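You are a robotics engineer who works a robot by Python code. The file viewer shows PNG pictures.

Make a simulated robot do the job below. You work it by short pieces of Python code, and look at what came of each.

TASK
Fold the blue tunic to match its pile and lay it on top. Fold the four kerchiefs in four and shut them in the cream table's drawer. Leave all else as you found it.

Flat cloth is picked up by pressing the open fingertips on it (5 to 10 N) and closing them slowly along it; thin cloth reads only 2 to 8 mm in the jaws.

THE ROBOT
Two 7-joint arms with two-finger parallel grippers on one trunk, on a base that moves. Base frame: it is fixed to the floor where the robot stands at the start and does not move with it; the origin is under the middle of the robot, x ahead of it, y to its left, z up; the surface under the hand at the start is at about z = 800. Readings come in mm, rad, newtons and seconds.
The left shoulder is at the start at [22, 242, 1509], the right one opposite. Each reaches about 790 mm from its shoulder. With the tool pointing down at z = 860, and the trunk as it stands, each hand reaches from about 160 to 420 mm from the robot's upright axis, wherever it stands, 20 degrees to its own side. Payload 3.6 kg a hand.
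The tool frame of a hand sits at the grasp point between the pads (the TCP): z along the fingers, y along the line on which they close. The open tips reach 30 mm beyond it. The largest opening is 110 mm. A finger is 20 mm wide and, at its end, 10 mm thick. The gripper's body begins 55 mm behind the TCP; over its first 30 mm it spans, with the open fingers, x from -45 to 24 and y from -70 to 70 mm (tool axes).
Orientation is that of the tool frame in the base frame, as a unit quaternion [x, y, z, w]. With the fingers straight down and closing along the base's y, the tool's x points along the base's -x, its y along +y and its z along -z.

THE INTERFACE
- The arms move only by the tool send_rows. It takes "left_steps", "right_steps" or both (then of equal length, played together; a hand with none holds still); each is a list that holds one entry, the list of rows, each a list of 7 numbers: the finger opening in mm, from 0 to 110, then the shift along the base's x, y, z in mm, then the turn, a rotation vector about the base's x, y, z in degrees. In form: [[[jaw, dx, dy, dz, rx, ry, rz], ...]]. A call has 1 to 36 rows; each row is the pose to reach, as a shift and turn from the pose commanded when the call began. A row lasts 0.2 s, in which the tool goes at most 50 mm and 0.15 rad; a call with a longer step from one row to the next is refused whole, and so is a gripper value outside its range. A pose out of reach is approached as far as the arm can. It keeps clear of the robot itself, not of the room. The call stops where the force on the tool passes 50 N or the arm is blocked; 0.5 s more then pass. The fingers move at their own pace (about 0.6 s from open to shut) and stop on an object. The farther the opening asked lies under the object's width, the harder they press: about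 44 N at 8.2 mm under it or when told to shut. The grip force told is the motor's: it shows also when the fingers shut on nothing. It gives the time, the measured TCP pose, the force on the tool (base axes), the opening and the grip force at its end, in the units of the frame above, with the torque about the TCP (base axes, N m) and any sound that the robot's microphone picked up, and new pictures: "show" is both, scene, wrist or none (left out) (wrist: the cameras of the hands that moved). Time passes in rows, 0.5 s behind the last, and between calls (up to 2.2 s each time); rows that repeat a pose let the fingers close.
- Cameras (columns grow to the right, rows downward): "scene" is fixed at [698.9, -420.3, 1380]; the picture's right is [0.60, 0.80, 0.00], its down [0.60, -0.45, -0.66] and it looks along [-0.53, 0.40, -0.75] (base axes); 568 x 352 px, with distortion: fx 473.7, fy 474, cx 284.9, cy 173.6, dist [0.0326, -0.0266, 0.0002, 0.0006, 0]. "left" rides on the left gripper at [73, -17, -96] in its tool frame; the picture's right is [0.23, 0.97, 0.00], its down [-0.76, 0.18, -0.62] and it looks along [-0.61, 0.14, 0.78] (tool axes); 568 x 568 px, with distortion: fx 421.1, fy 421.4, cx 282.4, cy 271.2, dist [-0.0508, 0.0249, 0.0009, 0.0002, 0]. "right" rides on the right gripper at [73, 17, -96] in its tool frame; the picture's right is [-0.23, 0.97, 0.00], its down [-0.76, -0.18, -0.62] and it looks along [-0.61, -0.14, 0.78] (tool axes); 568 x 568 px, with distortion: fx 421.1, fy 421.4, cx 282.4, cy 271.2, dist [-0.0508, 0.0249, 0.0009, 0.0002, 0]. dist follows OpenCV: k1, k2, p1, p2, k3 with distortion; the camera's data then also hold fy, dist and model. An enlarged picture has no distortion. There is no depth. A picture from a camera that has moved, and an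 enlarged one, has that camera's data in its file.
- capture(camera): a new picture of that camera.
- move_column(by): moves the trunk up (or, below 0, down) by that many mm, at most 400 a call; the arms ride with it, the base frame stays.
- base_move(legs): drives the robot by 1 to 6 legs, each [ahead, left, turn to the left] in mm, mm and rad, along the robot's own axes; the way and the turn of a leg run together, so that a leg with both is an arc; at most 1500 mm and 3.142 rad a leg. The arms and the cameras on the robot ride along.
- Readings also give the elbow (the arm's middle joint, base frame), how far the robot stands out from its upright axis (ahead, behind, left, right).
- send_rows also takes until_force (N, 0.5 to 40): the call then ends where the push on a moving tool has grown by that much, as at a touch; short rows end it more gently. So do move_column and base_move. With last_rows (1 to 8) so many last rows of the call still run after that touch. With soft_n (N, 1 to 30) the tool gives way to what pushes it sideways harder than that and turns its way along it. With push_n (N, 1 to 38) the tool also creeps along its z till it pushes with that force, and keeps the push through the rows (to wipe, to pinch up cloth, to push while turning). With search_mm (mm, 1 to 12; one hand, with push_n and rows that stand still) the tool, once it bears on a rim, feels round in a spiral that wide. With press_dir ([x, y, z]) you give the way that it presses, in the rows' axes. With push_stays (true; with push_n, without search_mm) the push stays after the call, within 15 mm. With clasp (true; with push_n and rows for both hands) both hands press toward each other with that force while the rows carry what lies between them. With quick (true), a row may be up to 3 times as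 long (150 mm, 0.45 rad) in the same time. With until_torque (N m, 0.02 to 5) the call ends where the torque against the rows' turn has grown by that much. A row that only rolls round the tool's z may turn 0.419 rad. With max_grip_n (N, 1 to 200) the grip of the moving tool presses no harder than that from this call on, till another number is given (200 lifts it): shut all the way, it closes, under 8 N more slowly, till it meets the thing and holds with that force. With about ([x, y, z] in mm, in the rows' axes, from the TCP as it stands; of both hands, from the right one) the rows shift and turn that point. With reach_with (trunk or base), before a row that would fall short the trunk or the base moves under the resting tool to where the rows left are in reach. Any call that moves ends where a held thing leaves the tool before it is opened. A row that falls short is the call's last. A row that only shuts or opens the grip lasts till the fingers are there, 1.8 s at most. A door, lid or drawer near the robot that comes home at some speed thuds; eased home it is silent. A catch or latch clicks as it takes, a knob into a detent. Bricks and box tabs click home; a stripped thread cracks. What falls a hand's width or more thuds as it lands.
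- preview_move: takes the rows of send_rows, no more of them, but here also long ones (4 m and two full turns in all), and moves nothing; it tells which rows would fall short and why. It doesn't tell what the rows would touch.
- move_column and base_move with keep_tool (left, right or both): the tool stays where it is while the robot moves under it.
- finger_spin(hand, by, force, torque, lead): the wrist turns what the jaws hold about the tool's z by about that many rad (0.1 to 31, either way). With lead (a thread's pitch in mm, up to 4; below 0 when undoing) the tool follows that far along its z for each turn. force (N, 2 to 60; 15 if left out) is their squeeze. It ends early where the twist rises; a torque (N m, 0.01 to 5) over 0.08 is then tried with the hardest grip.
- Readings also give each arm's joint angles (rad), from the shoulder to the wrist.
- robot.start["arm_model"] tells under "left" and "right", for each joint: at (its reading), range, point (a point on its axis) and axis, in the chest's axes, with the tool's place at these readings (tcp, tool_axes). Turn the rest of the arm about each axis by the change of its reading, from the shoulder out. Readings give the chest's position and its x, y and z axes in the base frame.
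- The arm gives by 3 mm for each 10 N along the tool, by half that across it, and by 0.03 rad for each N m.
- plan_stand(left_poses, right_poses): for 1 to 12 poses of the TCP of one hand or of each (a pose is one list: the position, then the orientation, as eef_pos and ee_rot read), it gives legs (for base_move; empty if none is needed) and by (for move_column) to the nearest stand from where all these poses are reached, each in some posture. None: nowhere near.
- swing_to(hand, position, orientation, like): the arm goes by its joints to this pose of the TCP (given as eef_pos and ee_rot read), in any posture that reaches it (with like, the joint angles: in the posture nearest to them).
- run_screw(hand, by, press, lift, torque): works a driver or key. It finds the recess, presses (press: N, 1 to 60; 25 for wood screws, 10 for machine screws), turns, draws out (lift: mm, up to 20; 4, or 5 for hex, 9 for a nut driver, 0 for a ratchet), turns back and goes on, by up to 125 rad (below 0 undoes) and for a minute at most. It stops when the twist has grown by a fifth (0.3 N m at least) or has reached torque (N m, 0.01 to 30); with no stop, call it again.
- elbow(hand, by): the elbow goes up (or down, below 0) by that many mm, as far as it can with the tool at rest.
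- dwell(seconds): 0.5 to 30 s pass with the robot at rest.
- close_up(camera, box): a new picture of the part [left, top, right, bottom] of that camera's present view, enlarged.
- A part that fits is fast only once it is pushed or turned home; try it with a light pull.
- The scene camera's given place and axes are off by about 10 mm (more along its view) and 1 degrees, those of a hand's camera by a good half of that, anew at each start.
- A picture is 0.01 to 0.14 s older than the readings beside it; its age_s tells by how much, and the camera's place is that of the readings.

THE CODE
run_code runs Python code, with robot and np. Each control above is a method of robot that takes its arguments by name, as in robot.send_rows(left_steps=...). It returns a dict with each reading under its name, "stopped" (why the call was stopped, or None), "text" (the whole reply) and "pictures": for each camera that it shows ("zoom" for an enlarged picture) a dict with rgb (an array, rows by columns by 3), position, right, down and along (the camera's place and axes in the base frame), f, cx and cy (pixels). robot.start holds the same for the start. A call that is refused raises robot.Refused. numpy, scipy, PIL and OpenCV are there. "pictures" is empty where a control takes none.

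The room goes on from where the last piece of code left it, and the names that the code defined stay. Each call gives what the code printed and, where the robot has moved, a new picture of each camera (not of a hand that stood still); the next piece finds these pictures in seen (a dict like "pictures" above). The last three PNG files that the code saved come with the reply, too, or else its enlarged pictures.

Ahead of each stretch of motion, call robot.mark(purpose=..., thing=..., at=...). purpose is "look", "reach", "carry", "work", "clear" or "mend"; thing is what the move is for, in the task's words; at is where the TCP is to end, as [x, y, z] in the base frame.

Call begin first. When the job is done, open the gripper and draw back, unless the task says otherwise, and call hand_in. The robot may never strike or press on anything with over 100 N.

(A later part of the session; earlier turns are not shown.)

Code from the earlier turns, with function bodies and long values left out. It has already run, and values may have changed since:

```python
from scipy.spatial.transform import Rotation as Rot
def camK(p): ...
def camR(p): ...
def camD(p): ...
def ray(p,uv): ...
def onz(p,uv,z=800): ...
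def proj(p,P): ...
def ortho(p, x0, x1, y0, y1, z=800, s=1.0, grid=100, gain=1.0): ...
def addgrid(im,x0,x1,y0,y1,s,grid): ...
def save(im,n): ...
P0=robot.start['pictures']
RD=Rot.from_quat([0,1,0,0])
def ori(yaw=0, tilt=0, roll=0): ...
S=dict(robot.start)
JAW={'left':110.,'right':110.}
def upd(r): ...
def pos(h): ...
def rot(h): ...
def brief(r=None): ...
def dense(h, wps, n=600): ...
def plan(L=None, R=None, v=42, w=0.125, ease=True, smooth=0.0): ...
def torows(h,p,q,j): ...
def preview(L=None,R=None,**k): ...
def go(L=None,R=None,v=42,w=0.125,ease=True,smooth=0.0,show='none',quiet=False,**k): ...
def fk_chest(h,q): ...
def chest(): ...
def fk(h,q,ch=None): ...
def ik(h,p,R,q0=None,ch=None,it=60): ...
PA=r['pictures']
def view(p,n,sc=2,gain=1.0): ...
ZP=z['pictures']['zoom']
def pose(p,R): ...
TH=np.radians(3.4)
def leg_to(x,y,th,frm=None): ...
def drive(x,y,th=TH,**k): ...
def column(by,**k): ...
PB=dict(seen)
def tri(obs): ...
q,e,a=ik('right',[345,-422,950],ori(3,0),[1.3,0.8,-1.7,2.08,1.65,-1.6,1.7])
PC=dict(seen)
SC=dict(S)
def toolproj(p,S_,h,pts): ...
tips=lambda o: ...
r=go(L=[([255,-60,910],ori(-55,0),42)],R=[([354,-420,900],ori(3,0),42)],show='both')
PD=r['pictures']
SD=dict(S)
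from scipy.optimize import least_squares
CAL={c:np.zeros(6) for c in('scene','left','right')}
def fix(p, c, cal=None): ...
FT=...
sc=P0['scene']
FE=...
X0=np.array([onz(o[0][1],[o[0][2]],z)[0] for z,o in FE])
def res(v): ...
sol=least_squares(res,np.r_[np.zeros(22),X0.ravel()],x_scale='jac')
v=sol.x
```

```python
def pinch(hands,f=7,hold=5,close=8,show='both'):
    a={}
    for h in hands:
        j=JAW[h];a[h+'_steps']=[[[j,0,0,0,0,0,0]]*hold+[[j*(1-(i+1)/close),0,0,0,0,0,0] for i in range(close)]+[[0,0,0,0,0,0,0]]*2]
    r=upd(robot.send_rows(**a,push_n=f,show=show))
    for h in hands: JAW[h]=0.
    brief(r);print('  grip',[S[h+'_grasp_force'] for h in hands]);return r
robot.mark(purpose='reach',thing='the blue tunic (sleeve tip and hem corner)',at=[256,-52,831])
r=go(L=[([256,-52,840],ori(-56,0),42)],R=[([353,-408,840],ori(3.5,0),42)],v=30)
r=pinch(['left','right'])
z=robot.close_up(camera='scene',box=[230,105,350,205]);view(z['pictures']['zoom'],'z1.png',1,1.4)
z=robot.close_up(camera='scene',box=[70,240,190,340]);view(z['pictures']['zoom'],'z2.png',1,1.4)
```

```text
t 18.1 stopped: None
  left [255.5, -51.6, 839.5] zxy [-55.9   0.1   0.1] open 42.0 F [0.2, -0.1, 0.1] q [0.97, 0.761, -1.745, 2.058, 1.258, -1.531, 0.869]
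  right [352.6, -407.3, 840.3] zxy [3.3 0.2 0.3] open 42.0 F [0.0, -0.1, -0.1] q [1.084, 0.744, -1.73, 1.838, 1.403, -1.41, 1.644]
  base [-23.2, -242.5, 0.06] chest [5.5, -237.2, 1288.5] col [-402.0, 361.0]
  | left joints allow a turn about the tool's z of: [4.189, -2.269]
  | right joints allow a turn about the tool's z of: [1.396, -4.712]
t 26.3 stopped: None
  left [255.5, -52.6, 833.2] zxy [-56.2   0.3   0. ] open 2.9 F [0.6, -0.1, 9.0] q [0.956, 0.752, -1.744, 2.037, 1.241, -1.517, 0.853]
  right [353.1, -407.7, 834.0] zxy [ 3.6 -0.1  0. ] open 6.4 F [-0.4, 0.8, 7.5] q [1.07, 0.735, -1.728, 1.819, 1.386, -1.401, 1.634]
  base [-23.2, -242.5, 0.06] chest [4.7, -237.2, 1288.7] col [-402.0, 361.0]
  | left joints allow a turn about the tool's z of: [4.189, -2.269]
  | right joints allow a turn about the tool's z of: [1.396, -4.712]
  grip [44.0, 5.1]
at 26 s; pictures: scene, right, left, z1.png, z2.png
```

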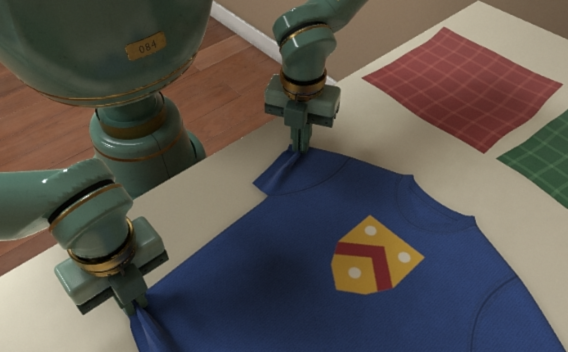

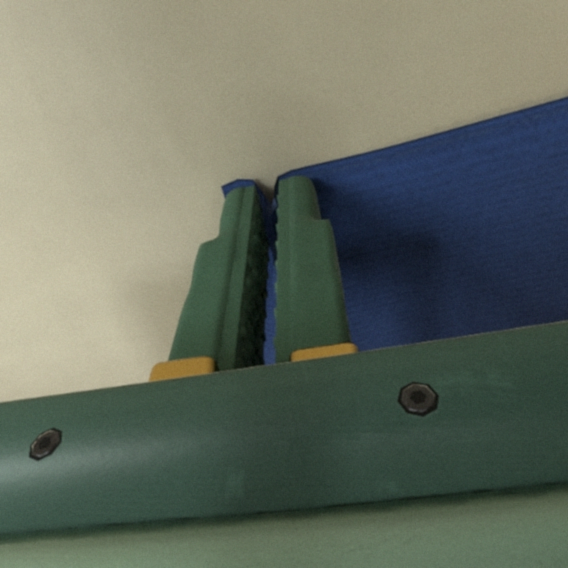

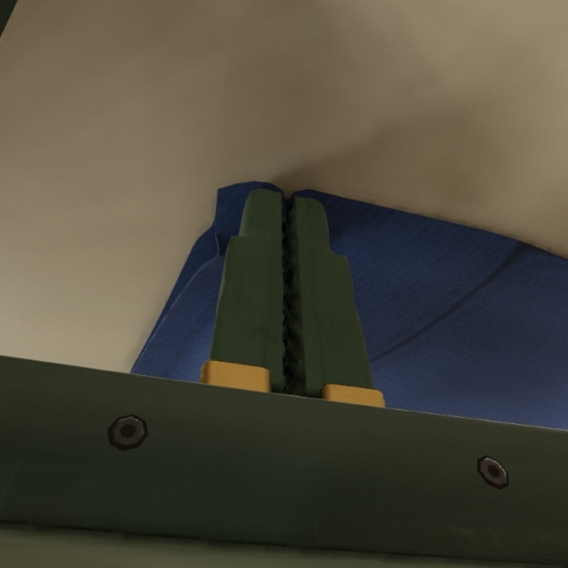

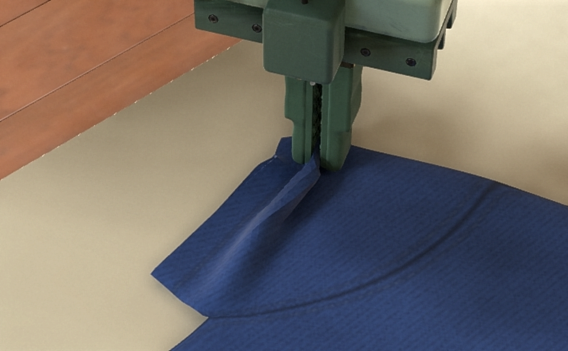

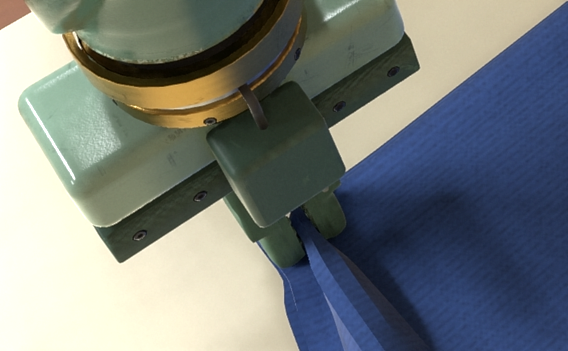

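```python
RT=Rot.from_euler('z',TH)
def T(X,Y,z): return RT.apply([X,Y,z])
def toT(p): return RT.inv().apply(np.array(p,float)).round(1)
def oT(yaw=0,fwd=0,left=0):
    # yaw in the table frame, then fingers lean forward (+X) and to the left (+Y)
    return RT*Rot.from_euler('x',left,degrees=True)*Rot.from_euler('y',-fwd,degrees=True)*Rot.from_euler('z',yaw,degrees=True)*RD
print(toT(pos('left')),toT(pos('right')))
for zt,t in[(1290,20),(1290,35),(1250,25),(1220,15)]:
    print(zt,t,end=' ')
    preview(L=[(T(275,-68,930),oT(-59.5),0),(T(350,-70,zt),oT(-59.5,t),0)],R=[(T(335,-428,890),oT(0),0),(T(350,-428,zt-76),oT(0,t),0)])
robot.mark(purpose='work',thing='the blue tunic (turn it face down)',at=list(T(350,-70,1250)))
r=go(L=[(T(275,-69,930),oT(-59.5),0),(T(320,-70,1080),oT(-59.5,5),0)],R=[(T(332,-428,885),oT(0),0),(T(335,-428,1006),oT(0,5),0)],v=30,show='both')
print(S['left_grasp_force'],S['right_grasp_force'])
```

```text
[251.9 -67.7 833.2] [ 328.3 -427.9  834. ]
1290 20 13 rows: every row is in reach
1290 35 13 rows: every row is in reach
1250 25 12 rows: every row is in reach
1220 15 11 rows: every row is in reach
t 28.7 stopped: None
  left [323.7, -50.9, 1077.4] zxy [-55.9   4.   -2.3] open 2.9 F [0.3, -0.5, -0.4] q [1.576, 0.819, -1.574, 2.279, 2.028, -1.885, 1.028]
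  right [358.9, -407.7, 1003.4] zxy [ 3.6  0.2 -4.9] open 3.2 F [0.2, 0.5, -0.4] q [1.417, 0.881, -1.656, 2.204, 1.74, -1.714, 1.88]
  base [-23.2, -242.5, 0.06] chest [5.7, -237.3, 1288.7] col [-402.0, 361.0]
  | left joints allow a turn about the tool's z of: [4.538, -2.094]
  | right joints allow a turn about the tool's z of: [1.047, -4.887]
44.4 44.5
at 29 s; pictures: scene, right, left
```

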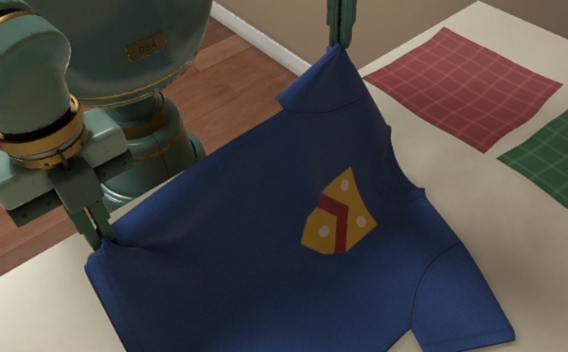

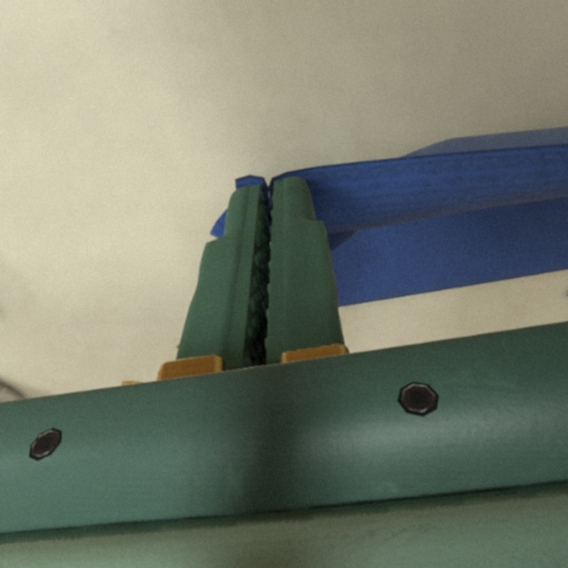

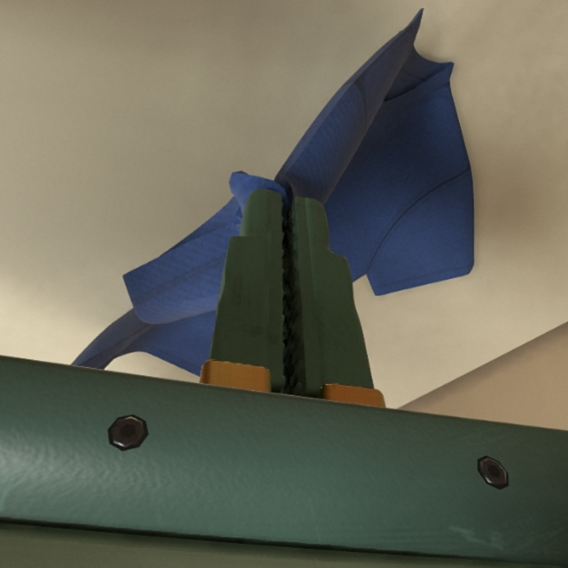

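```python
L=[(T(325,-69,1320),oT(-59.5,25),0)];R=[(T(325,-429,1246),oT(0,25),0)]
p=preview(L=L,R=R)
if 'every row' in p['text']:
    r=go(L=L,R=R,v=32,show='scene');save(r['pictures']['scene']['rgb'],'a.png')
    r=upd(robot.base_move(legs=[[-230,0,0]]));brief(r)
    print(toT(pos('left')),toT(pos('right')))
```

```text
7 rows: every row is in reach
t 31.5 stopped: None
  left [328.4, -49.4, 1319.6] zxy [-53.5  21.4 -13.5] open 2.9 F [0.2, -0.8, -0.6] q [2.224, 0.805, -1.415, 2.227, 2.536, -2.117, 1.136]
  right [350.6, -408.6, 1245.9] zxy [  3.3  -0.1 -25. ] open 2.9 F [-0.4, 0.2, -0.2] q [2.086, 0.93, -1.496, 2.402, 2.29, -1.991, 2.135]
  base [-23.2, -242.5, 0.06] chest [5.8, -237.4, 1289.0] col [-402.0, 361.0]
  | left joints allow a turn about the tool's z of: [4.538, -2.443]
  | right joints allow a turn about the tool's z of: [1.396, -5.76]
t 33.9 stopped: None
  left [99.3, -64.4, 1319.1] zxy [-53.5  21.5 -13.6] open 2.9 F [0.4, -0.7, -0.5] q [2.224, 0.805, -1.415, 2.227, 2.534, -2.117, 1.136]
  right [120.4, -424.0, 1245.6] zxy [  3.   -0.2 -25. ] open 2.9 F [0.1, -0.1, -0.3] q [2.086, 0.932, -1.496, 2.402, 2.288, -1.991, 2.133]
  base [-252.6, -256.2, 0.058] chest [-223.9, -251.1, 1288.8] col [-402.0, 361.0]
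[  95.3  -70.2 1319.1] [  95.  -430.4 1245.6]
at 34 s; pictures: scene, right, left, a.png
```

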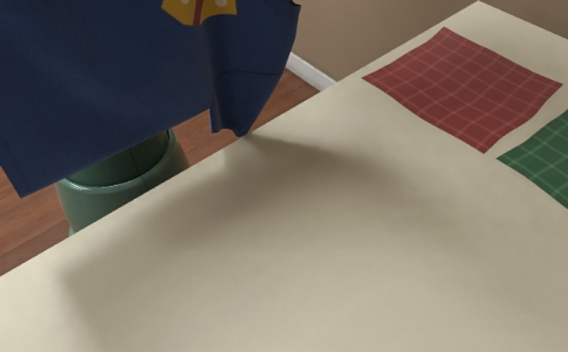

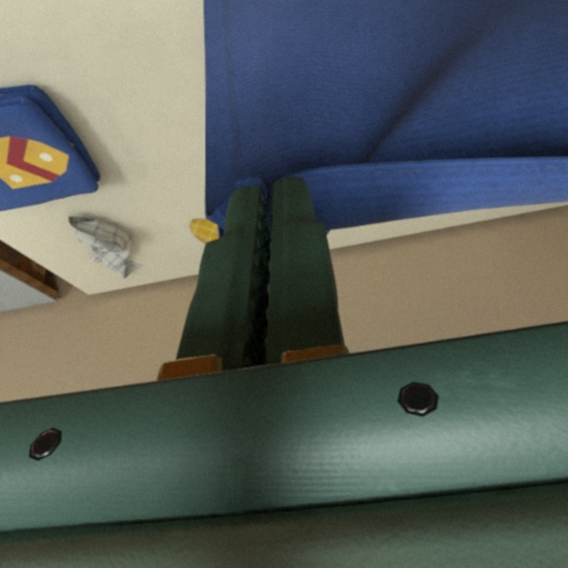

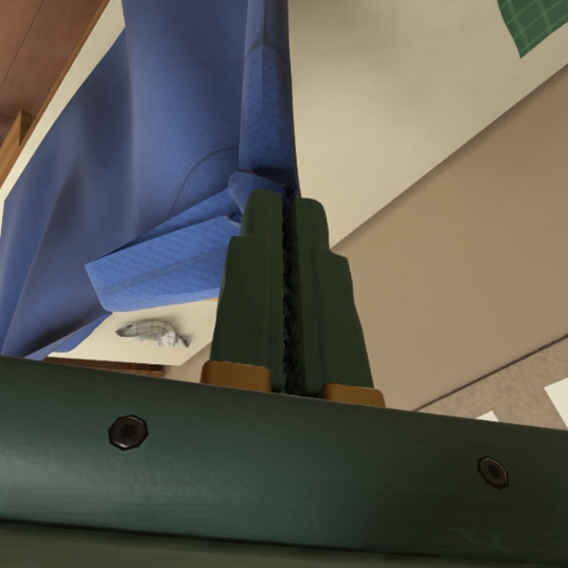

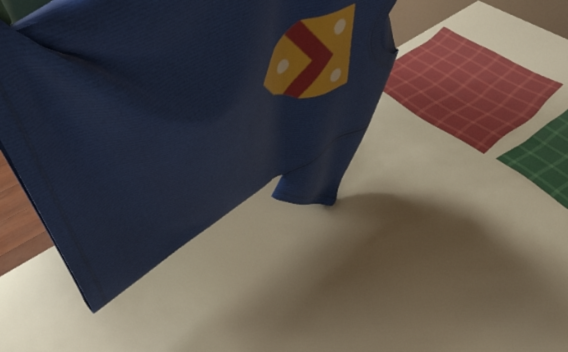

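```python
PE=dict(seen)
z=robot.close_up(camera='scene',box=[170,0,330,160]);view(z['pictures']['zoom'],'z1.png',2,1.8)
z=robot.close_up(camera='left',box=[0,0,220,220]);view(z['pictures']['zoom'],'z2.png',2,1.3)
pl=fix(PE['left'],'left')
for uv in[(20,110),(35,120),(0,160),(84,0)]:
    print(uv,[toT(onz(pl,[uv],zz)[0]).tolist() for zz in(770,700,600,0)])
```

```text
(20, 110) [[142.1, -410.3, 770.0], [157.4, -455.5, 700.0], [179.1, -520.3, 600.0], [309.6, -908.9, 0.0]]
(35, 120) [[164.5, -415.5, 770.0], [182.4, -461.4, 700.0], [207.7, -527.0, 600.0], [360.3, -920.8, 0.0]]
(0, 160) [[150.5, -509.6, 770.0], [166.7, -566.4, 700.0], [189.8, -647.4, 600.0], [328.6, -1133.8, 0.0]]
(84, 0) [[144.8, -223.9, 770.0], [160.3, -247.8, 700.0], [182.5, -282.0, 600.0], [315.8, -487.2, 0.0]]
at 37 s; pictures: z1.png, z2.png
```

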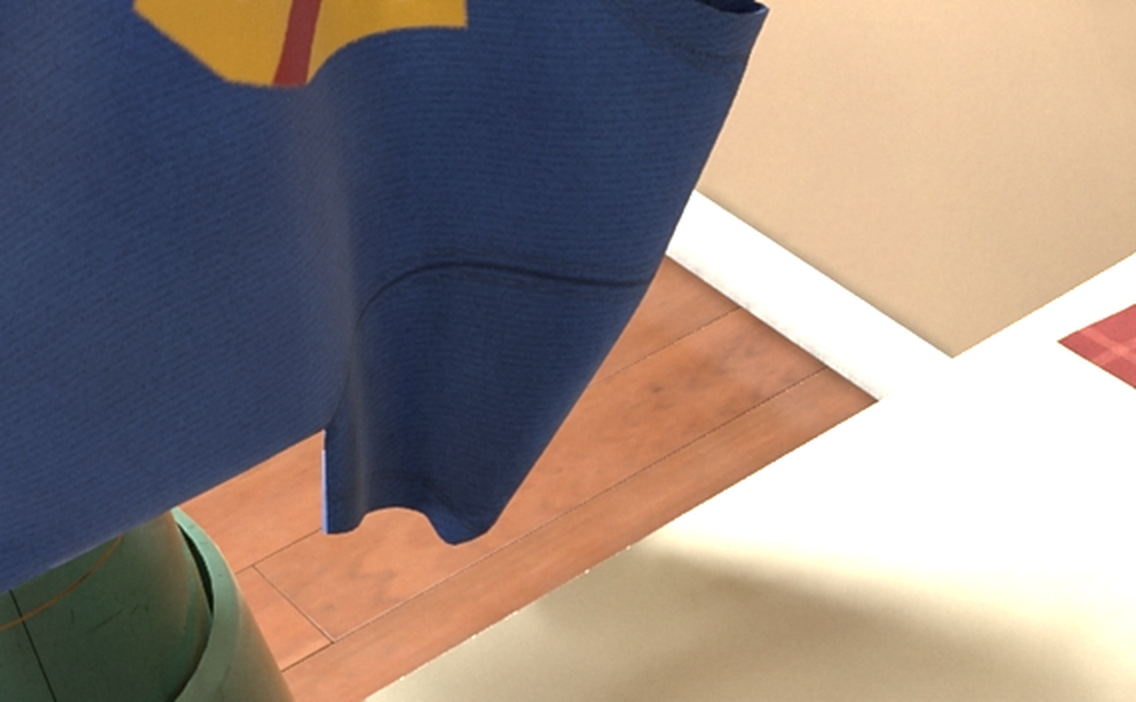

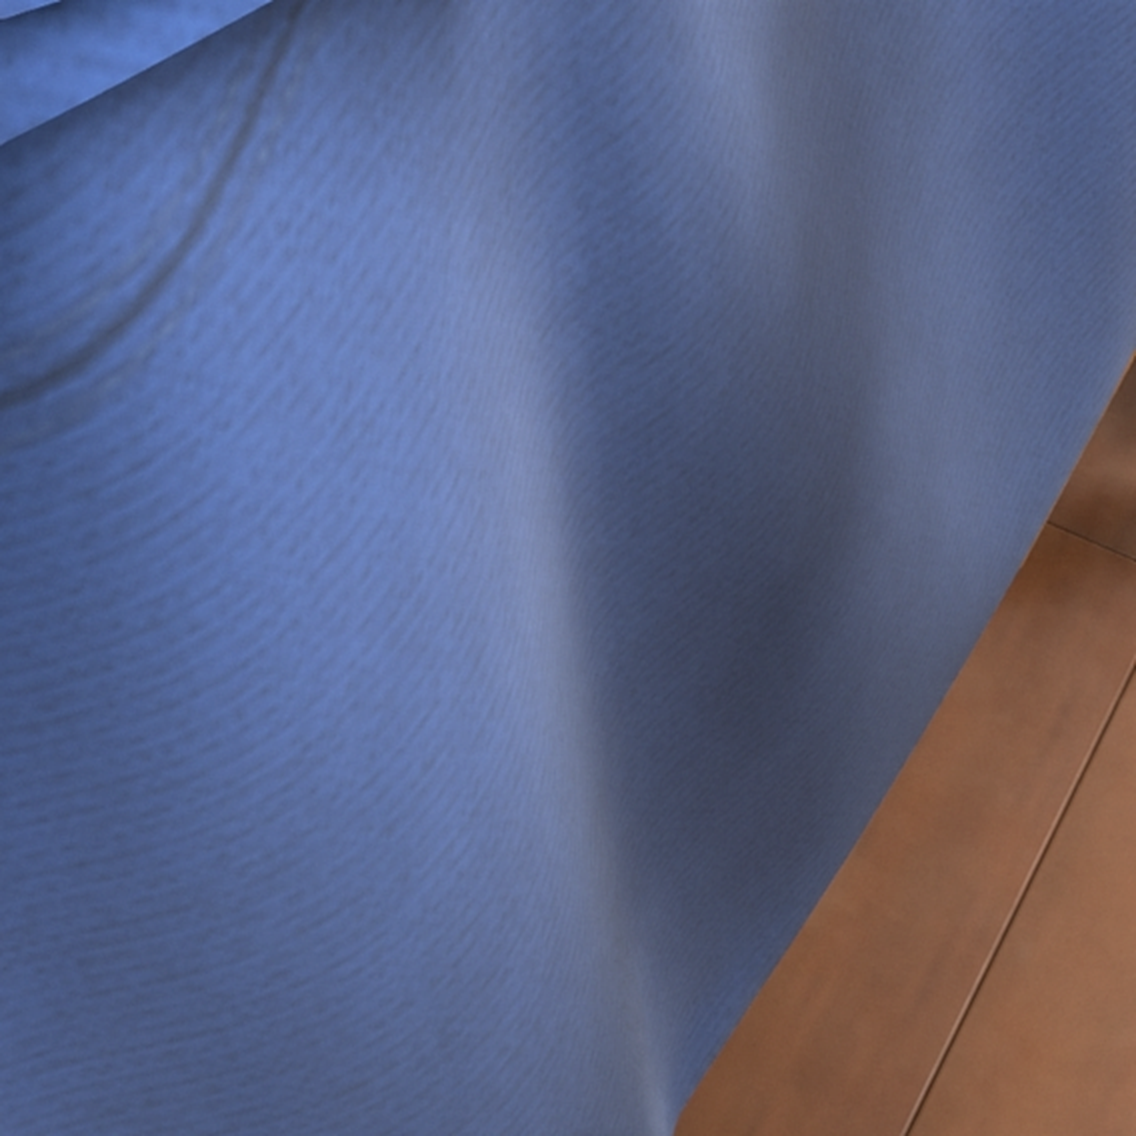

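```python
L=[(T(110,-66,1140),oT(-59.5,15),0)];R=[(T(110,-431,1064),oT(0,15),0)]
r=go(L=L,R=R,v=30,show='both');PF=r['pictures'];view(PF['left'],'l.png',2);view(PF['scene'],'s.png',2,1.3)
robot.mark(purpose='work',thing='the blue tunic (lay it face down)',at=list(T(350,-66,1140)))
r=upd(robot.base_move(legs=[[245,0,0]]));brief(r)
print(toT(pos('left')),toT(pos('right')))
```

```text
t 39.9 stopped: None
  left [113.1, -59.6, 1140.4] zxy [-55.   13.   -7.8] open 2.9 F [0.3, -1.1, -0.4] q [1.737, 0.846, -1.531, 2.335, 2.058, -1.934, 1.079]
  right [133.8, -423.9, 1064.2] zxy [  3.2  -0.1 -15.2] open 3.2 F [0.2, 0.6, -0.3] q [1.583, 0.925, -1.66, 2.354, 1.731, -1.77, 2.009]
  base [-252.6, -256.2, 0.058] chest [-224.5, -251.4, 1288.5] col [-402.0, 361.0]
  | left joints allow a turn about the tool's z of: [4.538, -2.094]
  | right joints allow a turn about the tool's z of: [1.047, -5.061]
t 43.4 stopped: None
  left [359.1, -44.8, 1140.3] zxy [-54.9  13.   -7.8] open 2.9 F [0.1, -0.9, -0.4] q [1.737, 0.846, -1.531, 2.337, 2.056, -1.934, 1.08]
  right [381.3, -408.7, 1064.8] zxy [  3.2  -0.1 -15.2] open 3.2 F [0.0, 0.5, 0.1] q [1.585, 0.923, -1.66, 2.351, 1.733, -1.77, 2.009]
  base [-3.6, -239.7, 0.059] chest [22.1, -236.6, 1288.7] col [-402.0, 361.0]
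[ 355.8  -66.  1140.3] [ 356.4 -430.6 1064.8]
at 43 s; pictures: scene, right, left, l.png, s.png
```

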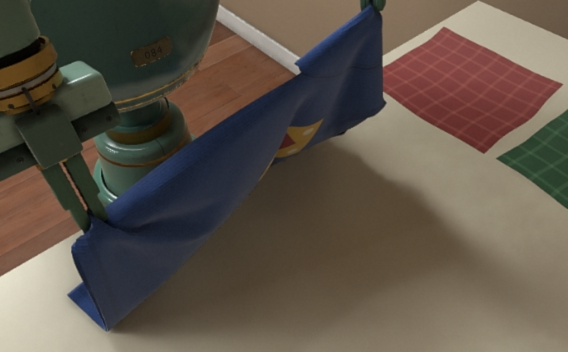

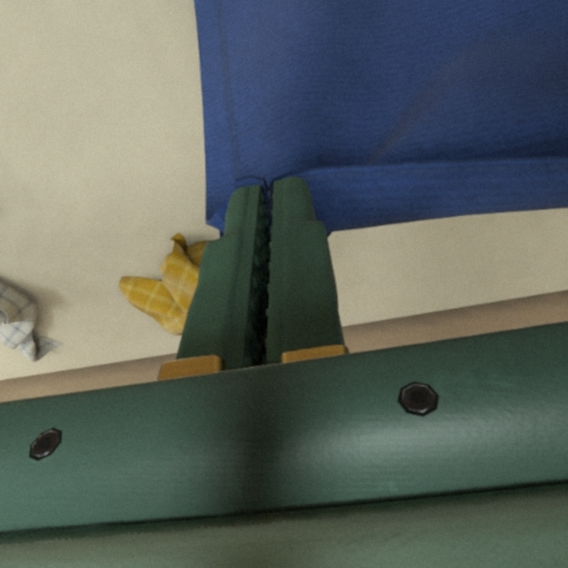

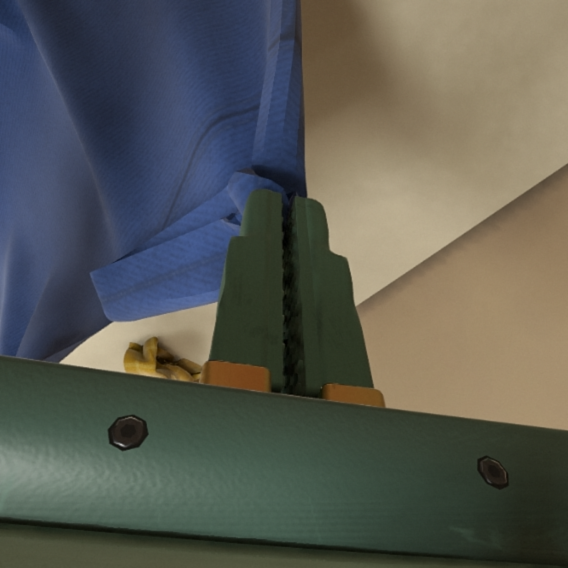

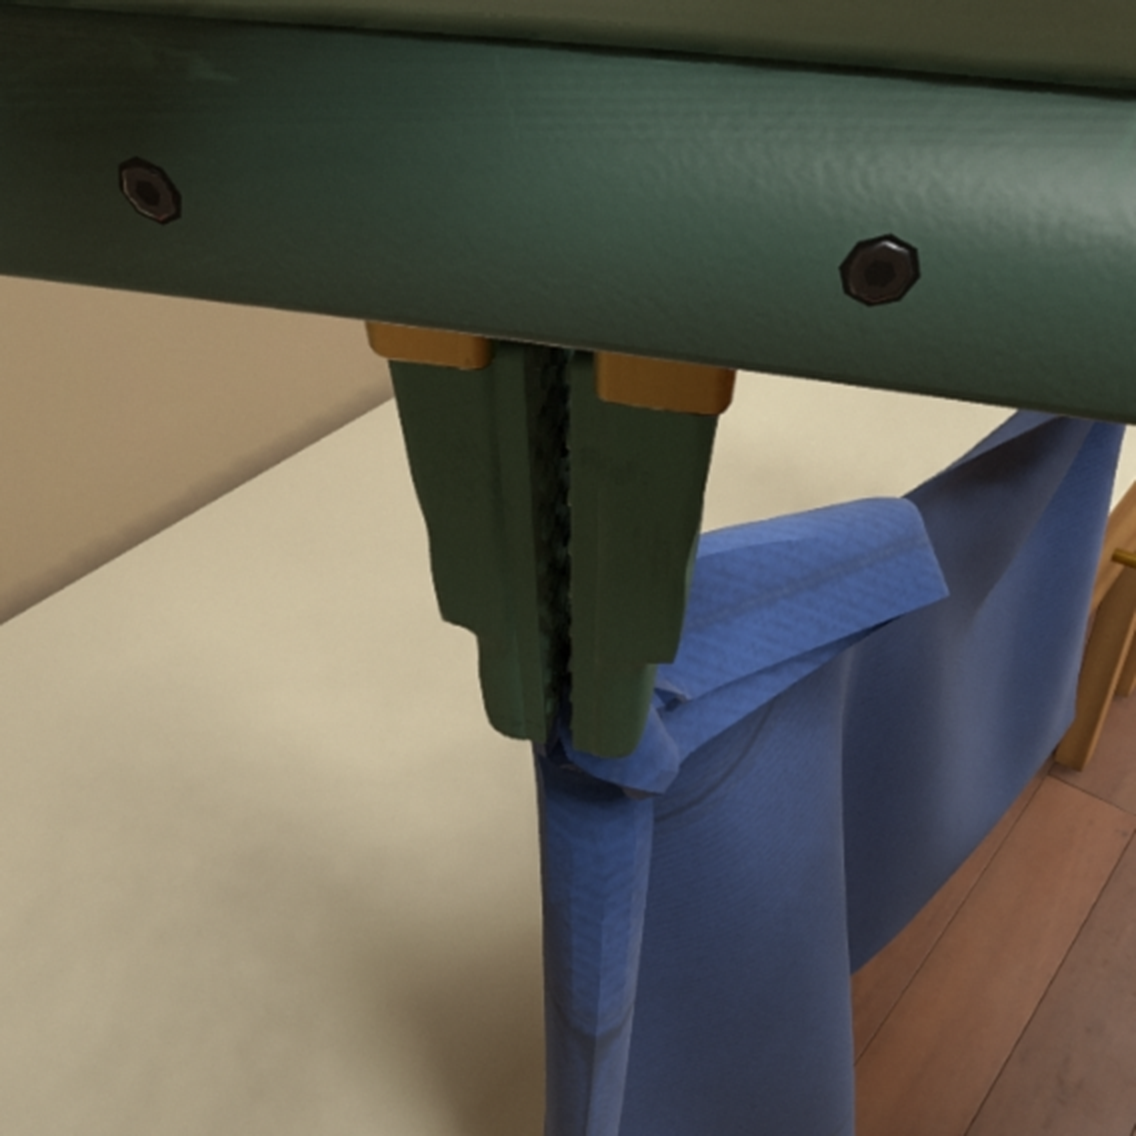

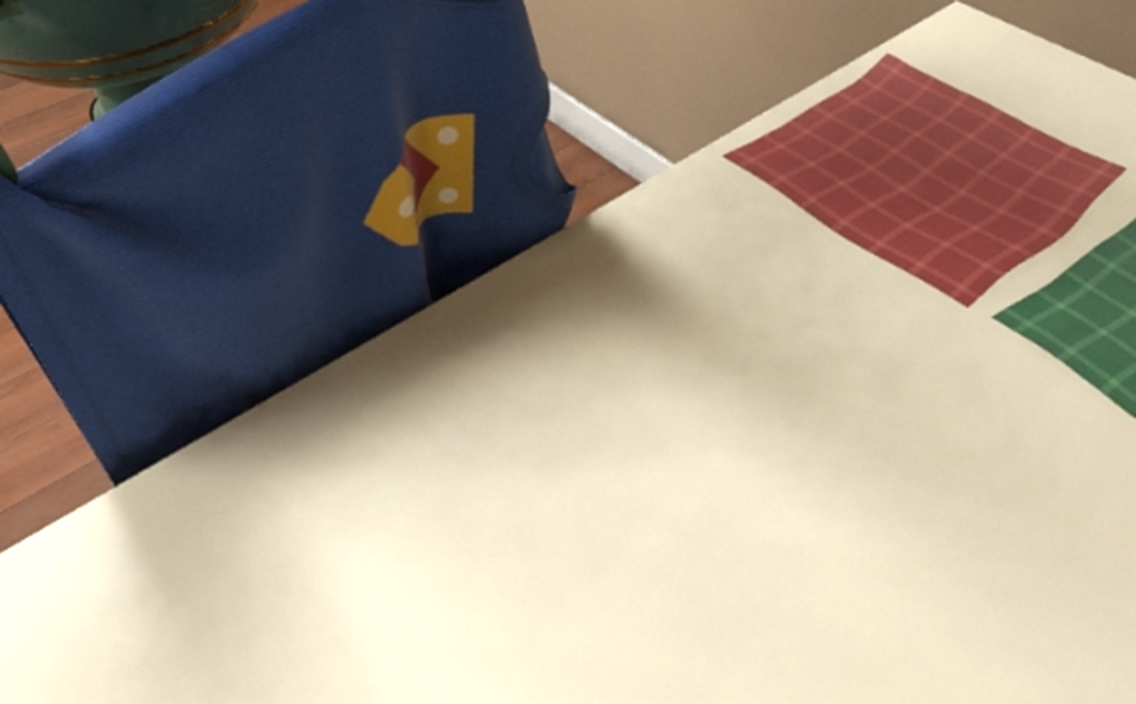

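```python
def tip2tcp(X,Y,z,R): return T(X,Y,z)-R.apply([0,0,30])
def W(X,Y,z,R,j=None): return (tip2tcp(X,Y,z,R),R,j)
def tips(h): return toT(pos(h)+rot(h).apply([0,0,30]))
def orthoT(p,c,X0,X1,Y0,Y1,z=802,s=1.5,grid=50,gain=1.2):
    q=fix(p,c);Ri=RT.inv()
    for k in('position','right','down','along'): q[k]=Ri.apply(q[k])
    return ortho(q,X0,X1,Y0,Y1,z,s,grid,gain)
def onT(p,c,uv,z=802): return toT(onz(fix(p,c),uv,z))
print(tips('left'),tips('right'),onT(seen['scene'],'scene',[[68,295]]))
L=[W(600,-64,930,oT(-59.5,28),0)];R=[W(598,-431,858,oT(0,28),0)]
p=preview(L=L,R=R)
if 'every row' in p['text']:
    r=go(L=L,R=R,v=22,show='both')
    save(orthoT(r['pictures']['scene'],'scene',130,750,-560,160),'o.png')
```

```text
[ 363.6  -66.  1111.3] [ 364.2 -430.7 1035.8] [[ 251.2 -489.2  802. ]]
9 rows: every row is in reach
t 48.5 stopped: None
  left [588.8, -29.8, 956.4] zxy [-53.   23.7 -14.7] open 2.9 F [0.2, -1.1, -0.1] q [1.251, 0.515, -1.477, 1.372, 1.216, -1.314, 0.323]
  right [608.9, -395.5, 884.0] zxy [  3.5  -0.1 -28.1] open 2.9 F [-0.4, 0.4, 0.0] q [1.201, 0.492, -1.62, 1.223, 1.114, -1.045, 1.299]
  base [-3.6, -239.7, 0.059] chest [22.5, -236.7, 1289.0] col [-402.0, 361.0]
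  | left joints allow a turn about the tool's z of: [3.316, -2.793]
  | right joints allow a turn about the tool's z of: [2.618, -4.538]
at 49 s; pictures: scene, right, left, o.png
```

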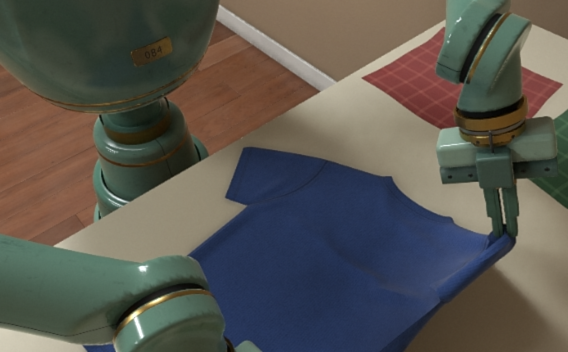

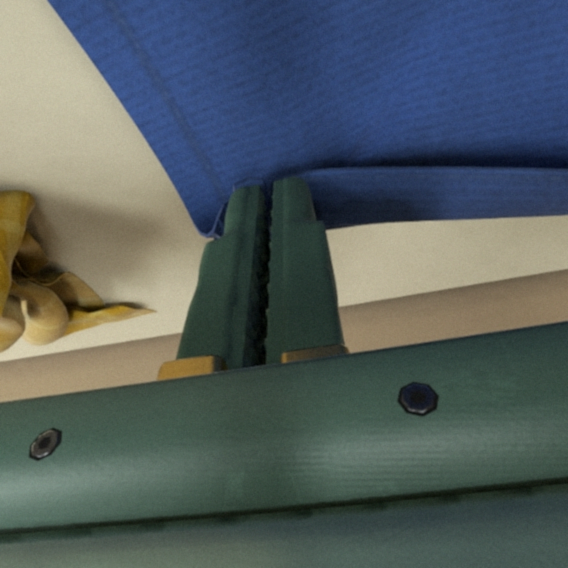

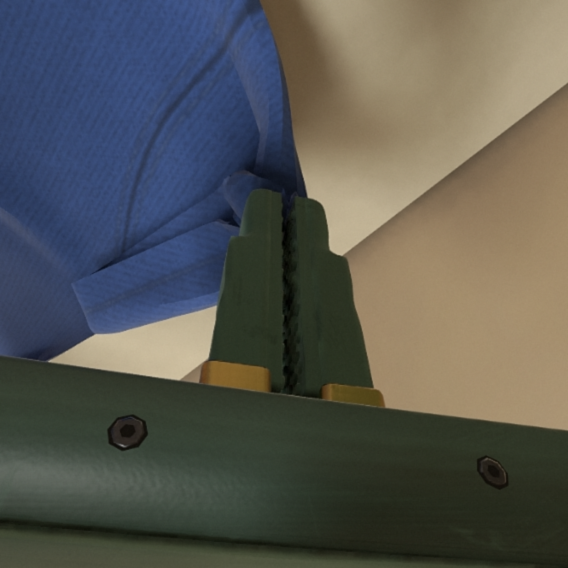

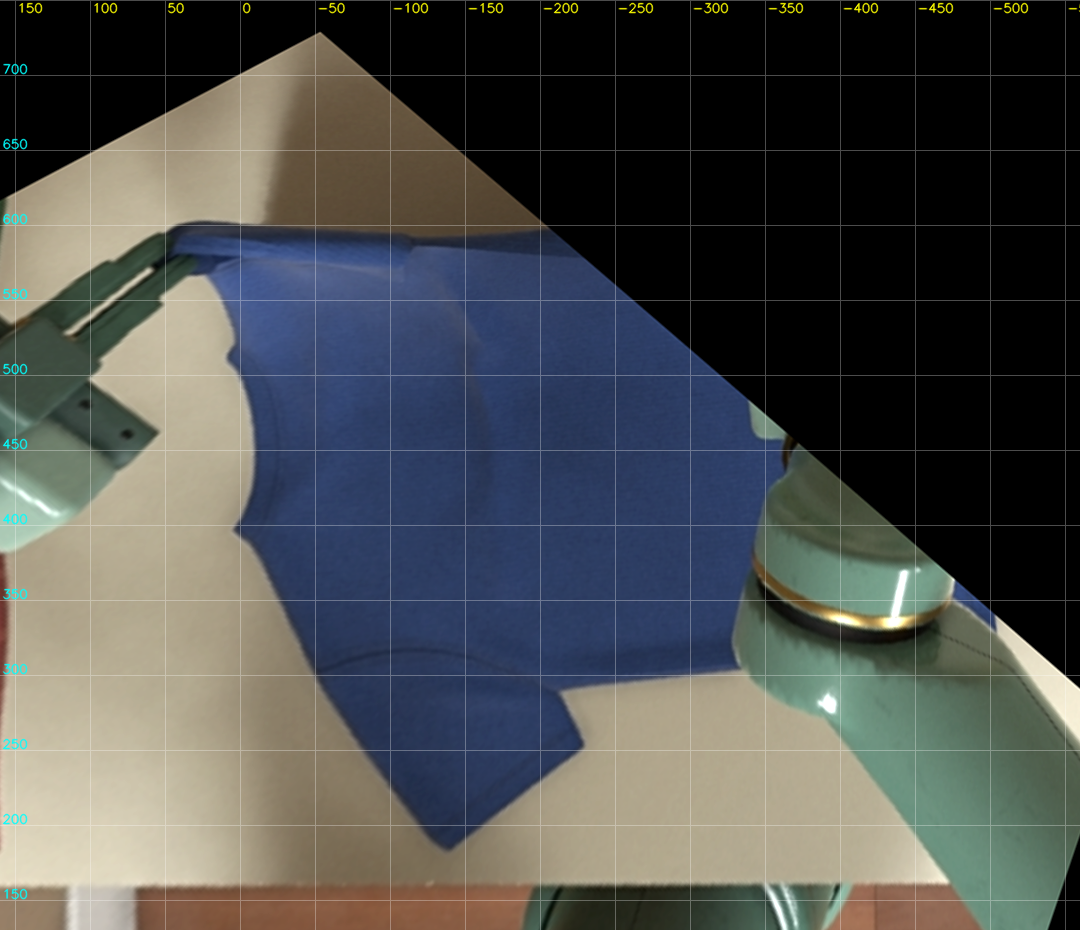

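```python
L=[W(545,-71,918,oT(-58,20)),W(475,-79,866,oT(-56,8)),W(440,-83,817,oT(-55,0))]
R=[W(572,-431,856,oT(2,22)),W(543,-432,836,oT(4,13)),W(529,-432,816,oT(5,8))]
p=preview(L=L,R=R)
if 'every row' in p['text']:
    robot.mark(purpose='work',thing='the blue tunic (fold the far side in)',at=list(L[-1][0]))
    r=go(L=L,R=R,v=18,smooth=.8,show='both')
    save(orthoT(r['pictures']['scene'],'scene',130,750,-560,160),'o.png')
    save(orthoT(r['pictures']['right'],'right',430,700,-600,-280,z=810,s=3,grid=25),'or.png')
```

```text
6 rows: every row is in reach
t 51.3 stopped: None
  left [444.0, -55.7, 848.0] zxy [-51.3   0.4  -0.5] open 2.9 F [0.4, -0.2, 0.1] q [1.08, 0.518, -1.55, 1.456, 1.529, -1.497, 0.485]
  right [549.7, -400.2, 846.0] zxy [ 8.2 -0.8 -7.9] open 2.9 F [0.3, -0.3, -0.2] q [1.173, 0.457, -1.616, 1.141, 1.515, -1.265, 1.07]
  base [-3.6, -239.7, 0.059] chest [22.4, -236.7, 1289.0] col [-402.0, 361.0]
  | left joints allow a turn about the tool's z of: [3.491, -2.443]
  | right joints allow a turn about the tool's z of: [1.92, -4.014]
at 51 s; pictures: scene, right, left, o.png, or.png
```

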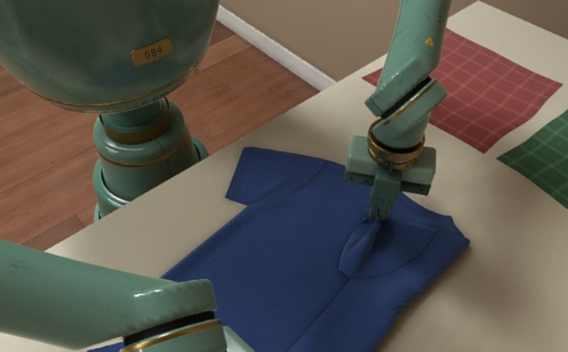

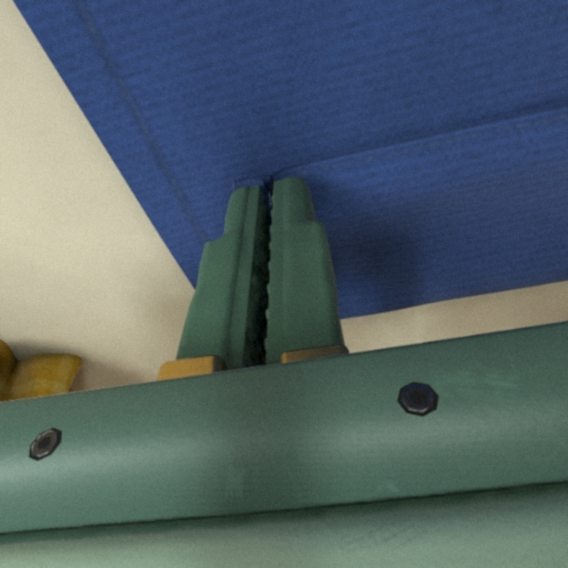

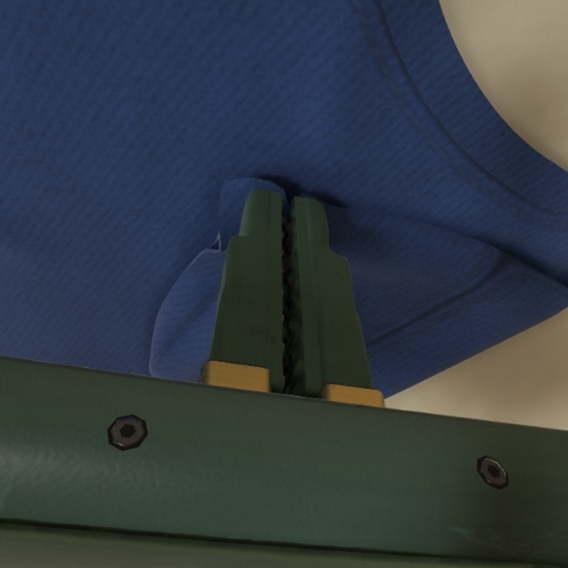

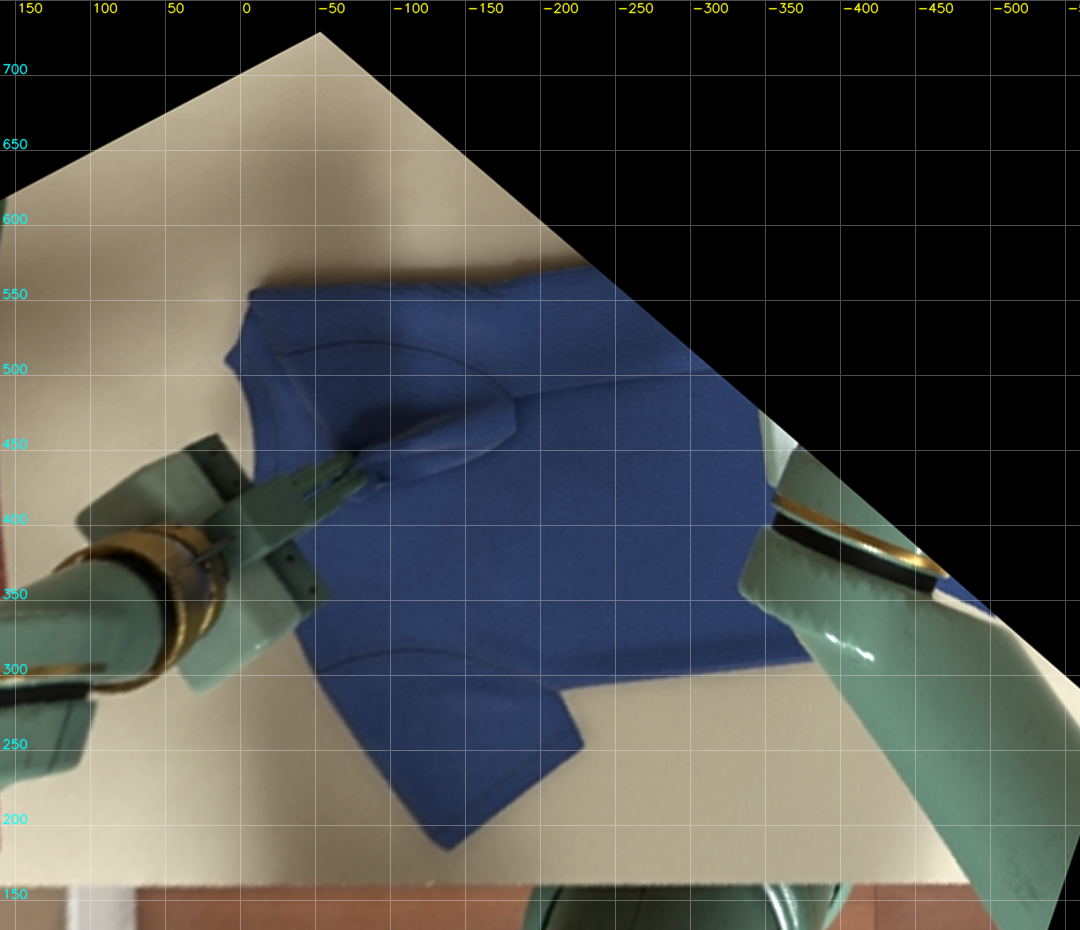

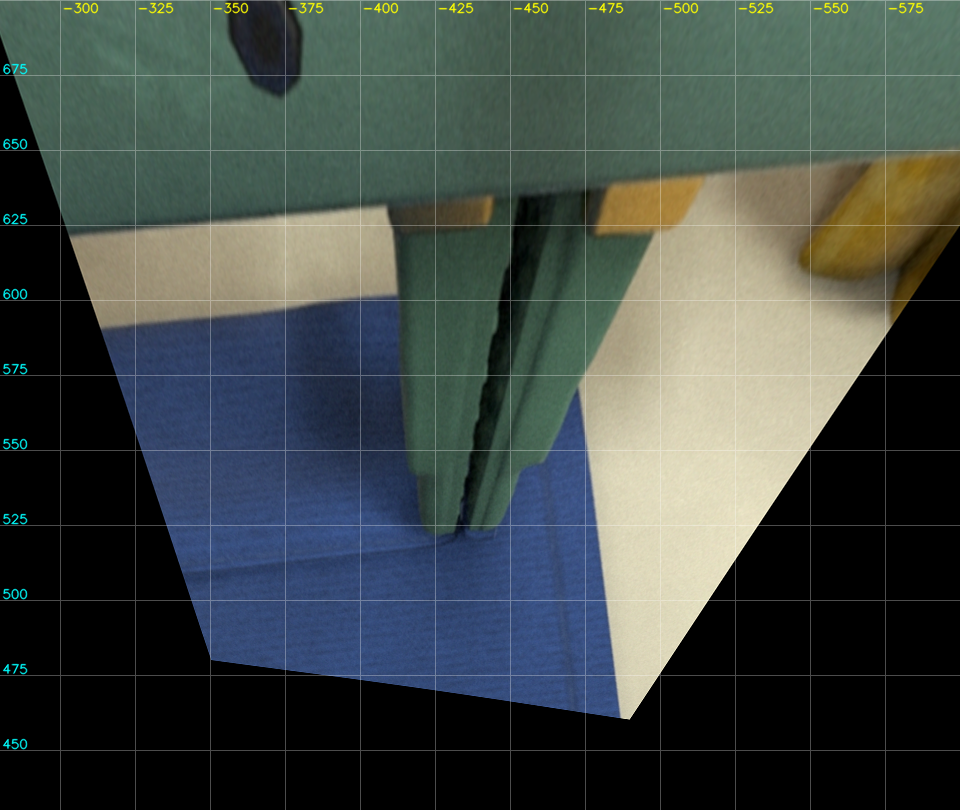

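```python
robot.mark(purpose='clear',thing='the blue tunic',at=list(T(420,-90,900)))
a=tips('left');b=tips('right')
r=go(L=[W(a[0]-12,a[1]-8,815,oT(-55),36)],R=[W(b[0],b[1]-12,814,oT(5,8),36)],v=4,ease=False,quiet=True)
r=go(L=[W(a[0]-20,a[1]-12,880,oT(-60),34)],R=[W(b[0]-10,b[1]-15,880,oT(12,4),34)],v=30,show='both')
save(orthoT(r['pictures']['scene'],'scene',130,750,-560,160),'o.png')
save(orthoT(r['pictures']['right'],'right',430,700,-600,-280,z=808,s=3,grid=25),'or.png')
for yl in(-84,-70):
    preview(L=[W(213,-134,870,oT(yl),32),W(213,-134,803,oT(yl),32)],R=[W(343,-490,870,oT(95),32),W(343,-490,803,oT(95),32)])
```

```text
t 54.4 stopped: None
  left [425.8, -69.5, 909.3] zxy [-56.7  -0.4   0. ] open 36.0 F [0.1, 0.0, -0.1] q [1.204, 0.574, -1.578, 1.67, 1.672, -1.637, 0.579]
  right [542.9, -415.4, 909.8] zxy [15.5 -1.1 -3.7] open 36.0 F [0.2, -0.5, -0.3] q [1.299, 0.557, -1.621, 1.302, 1.709, -1.459, 1.012]
  base [-3.6, -239.7, 0.059] chest [22.7, -236.8, 1287.8] col [-402.0, 361.0]
  | left joints allow a turn about the tool's z of: [3.491, -2.443]
  | right joints allow a turn about the tool's z of: [1.92, -4.014]
15 rows: every row is in reach
15 rows: every row is in reach
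at 54 s; pictures: scene, right, left, o.png, or.png
```

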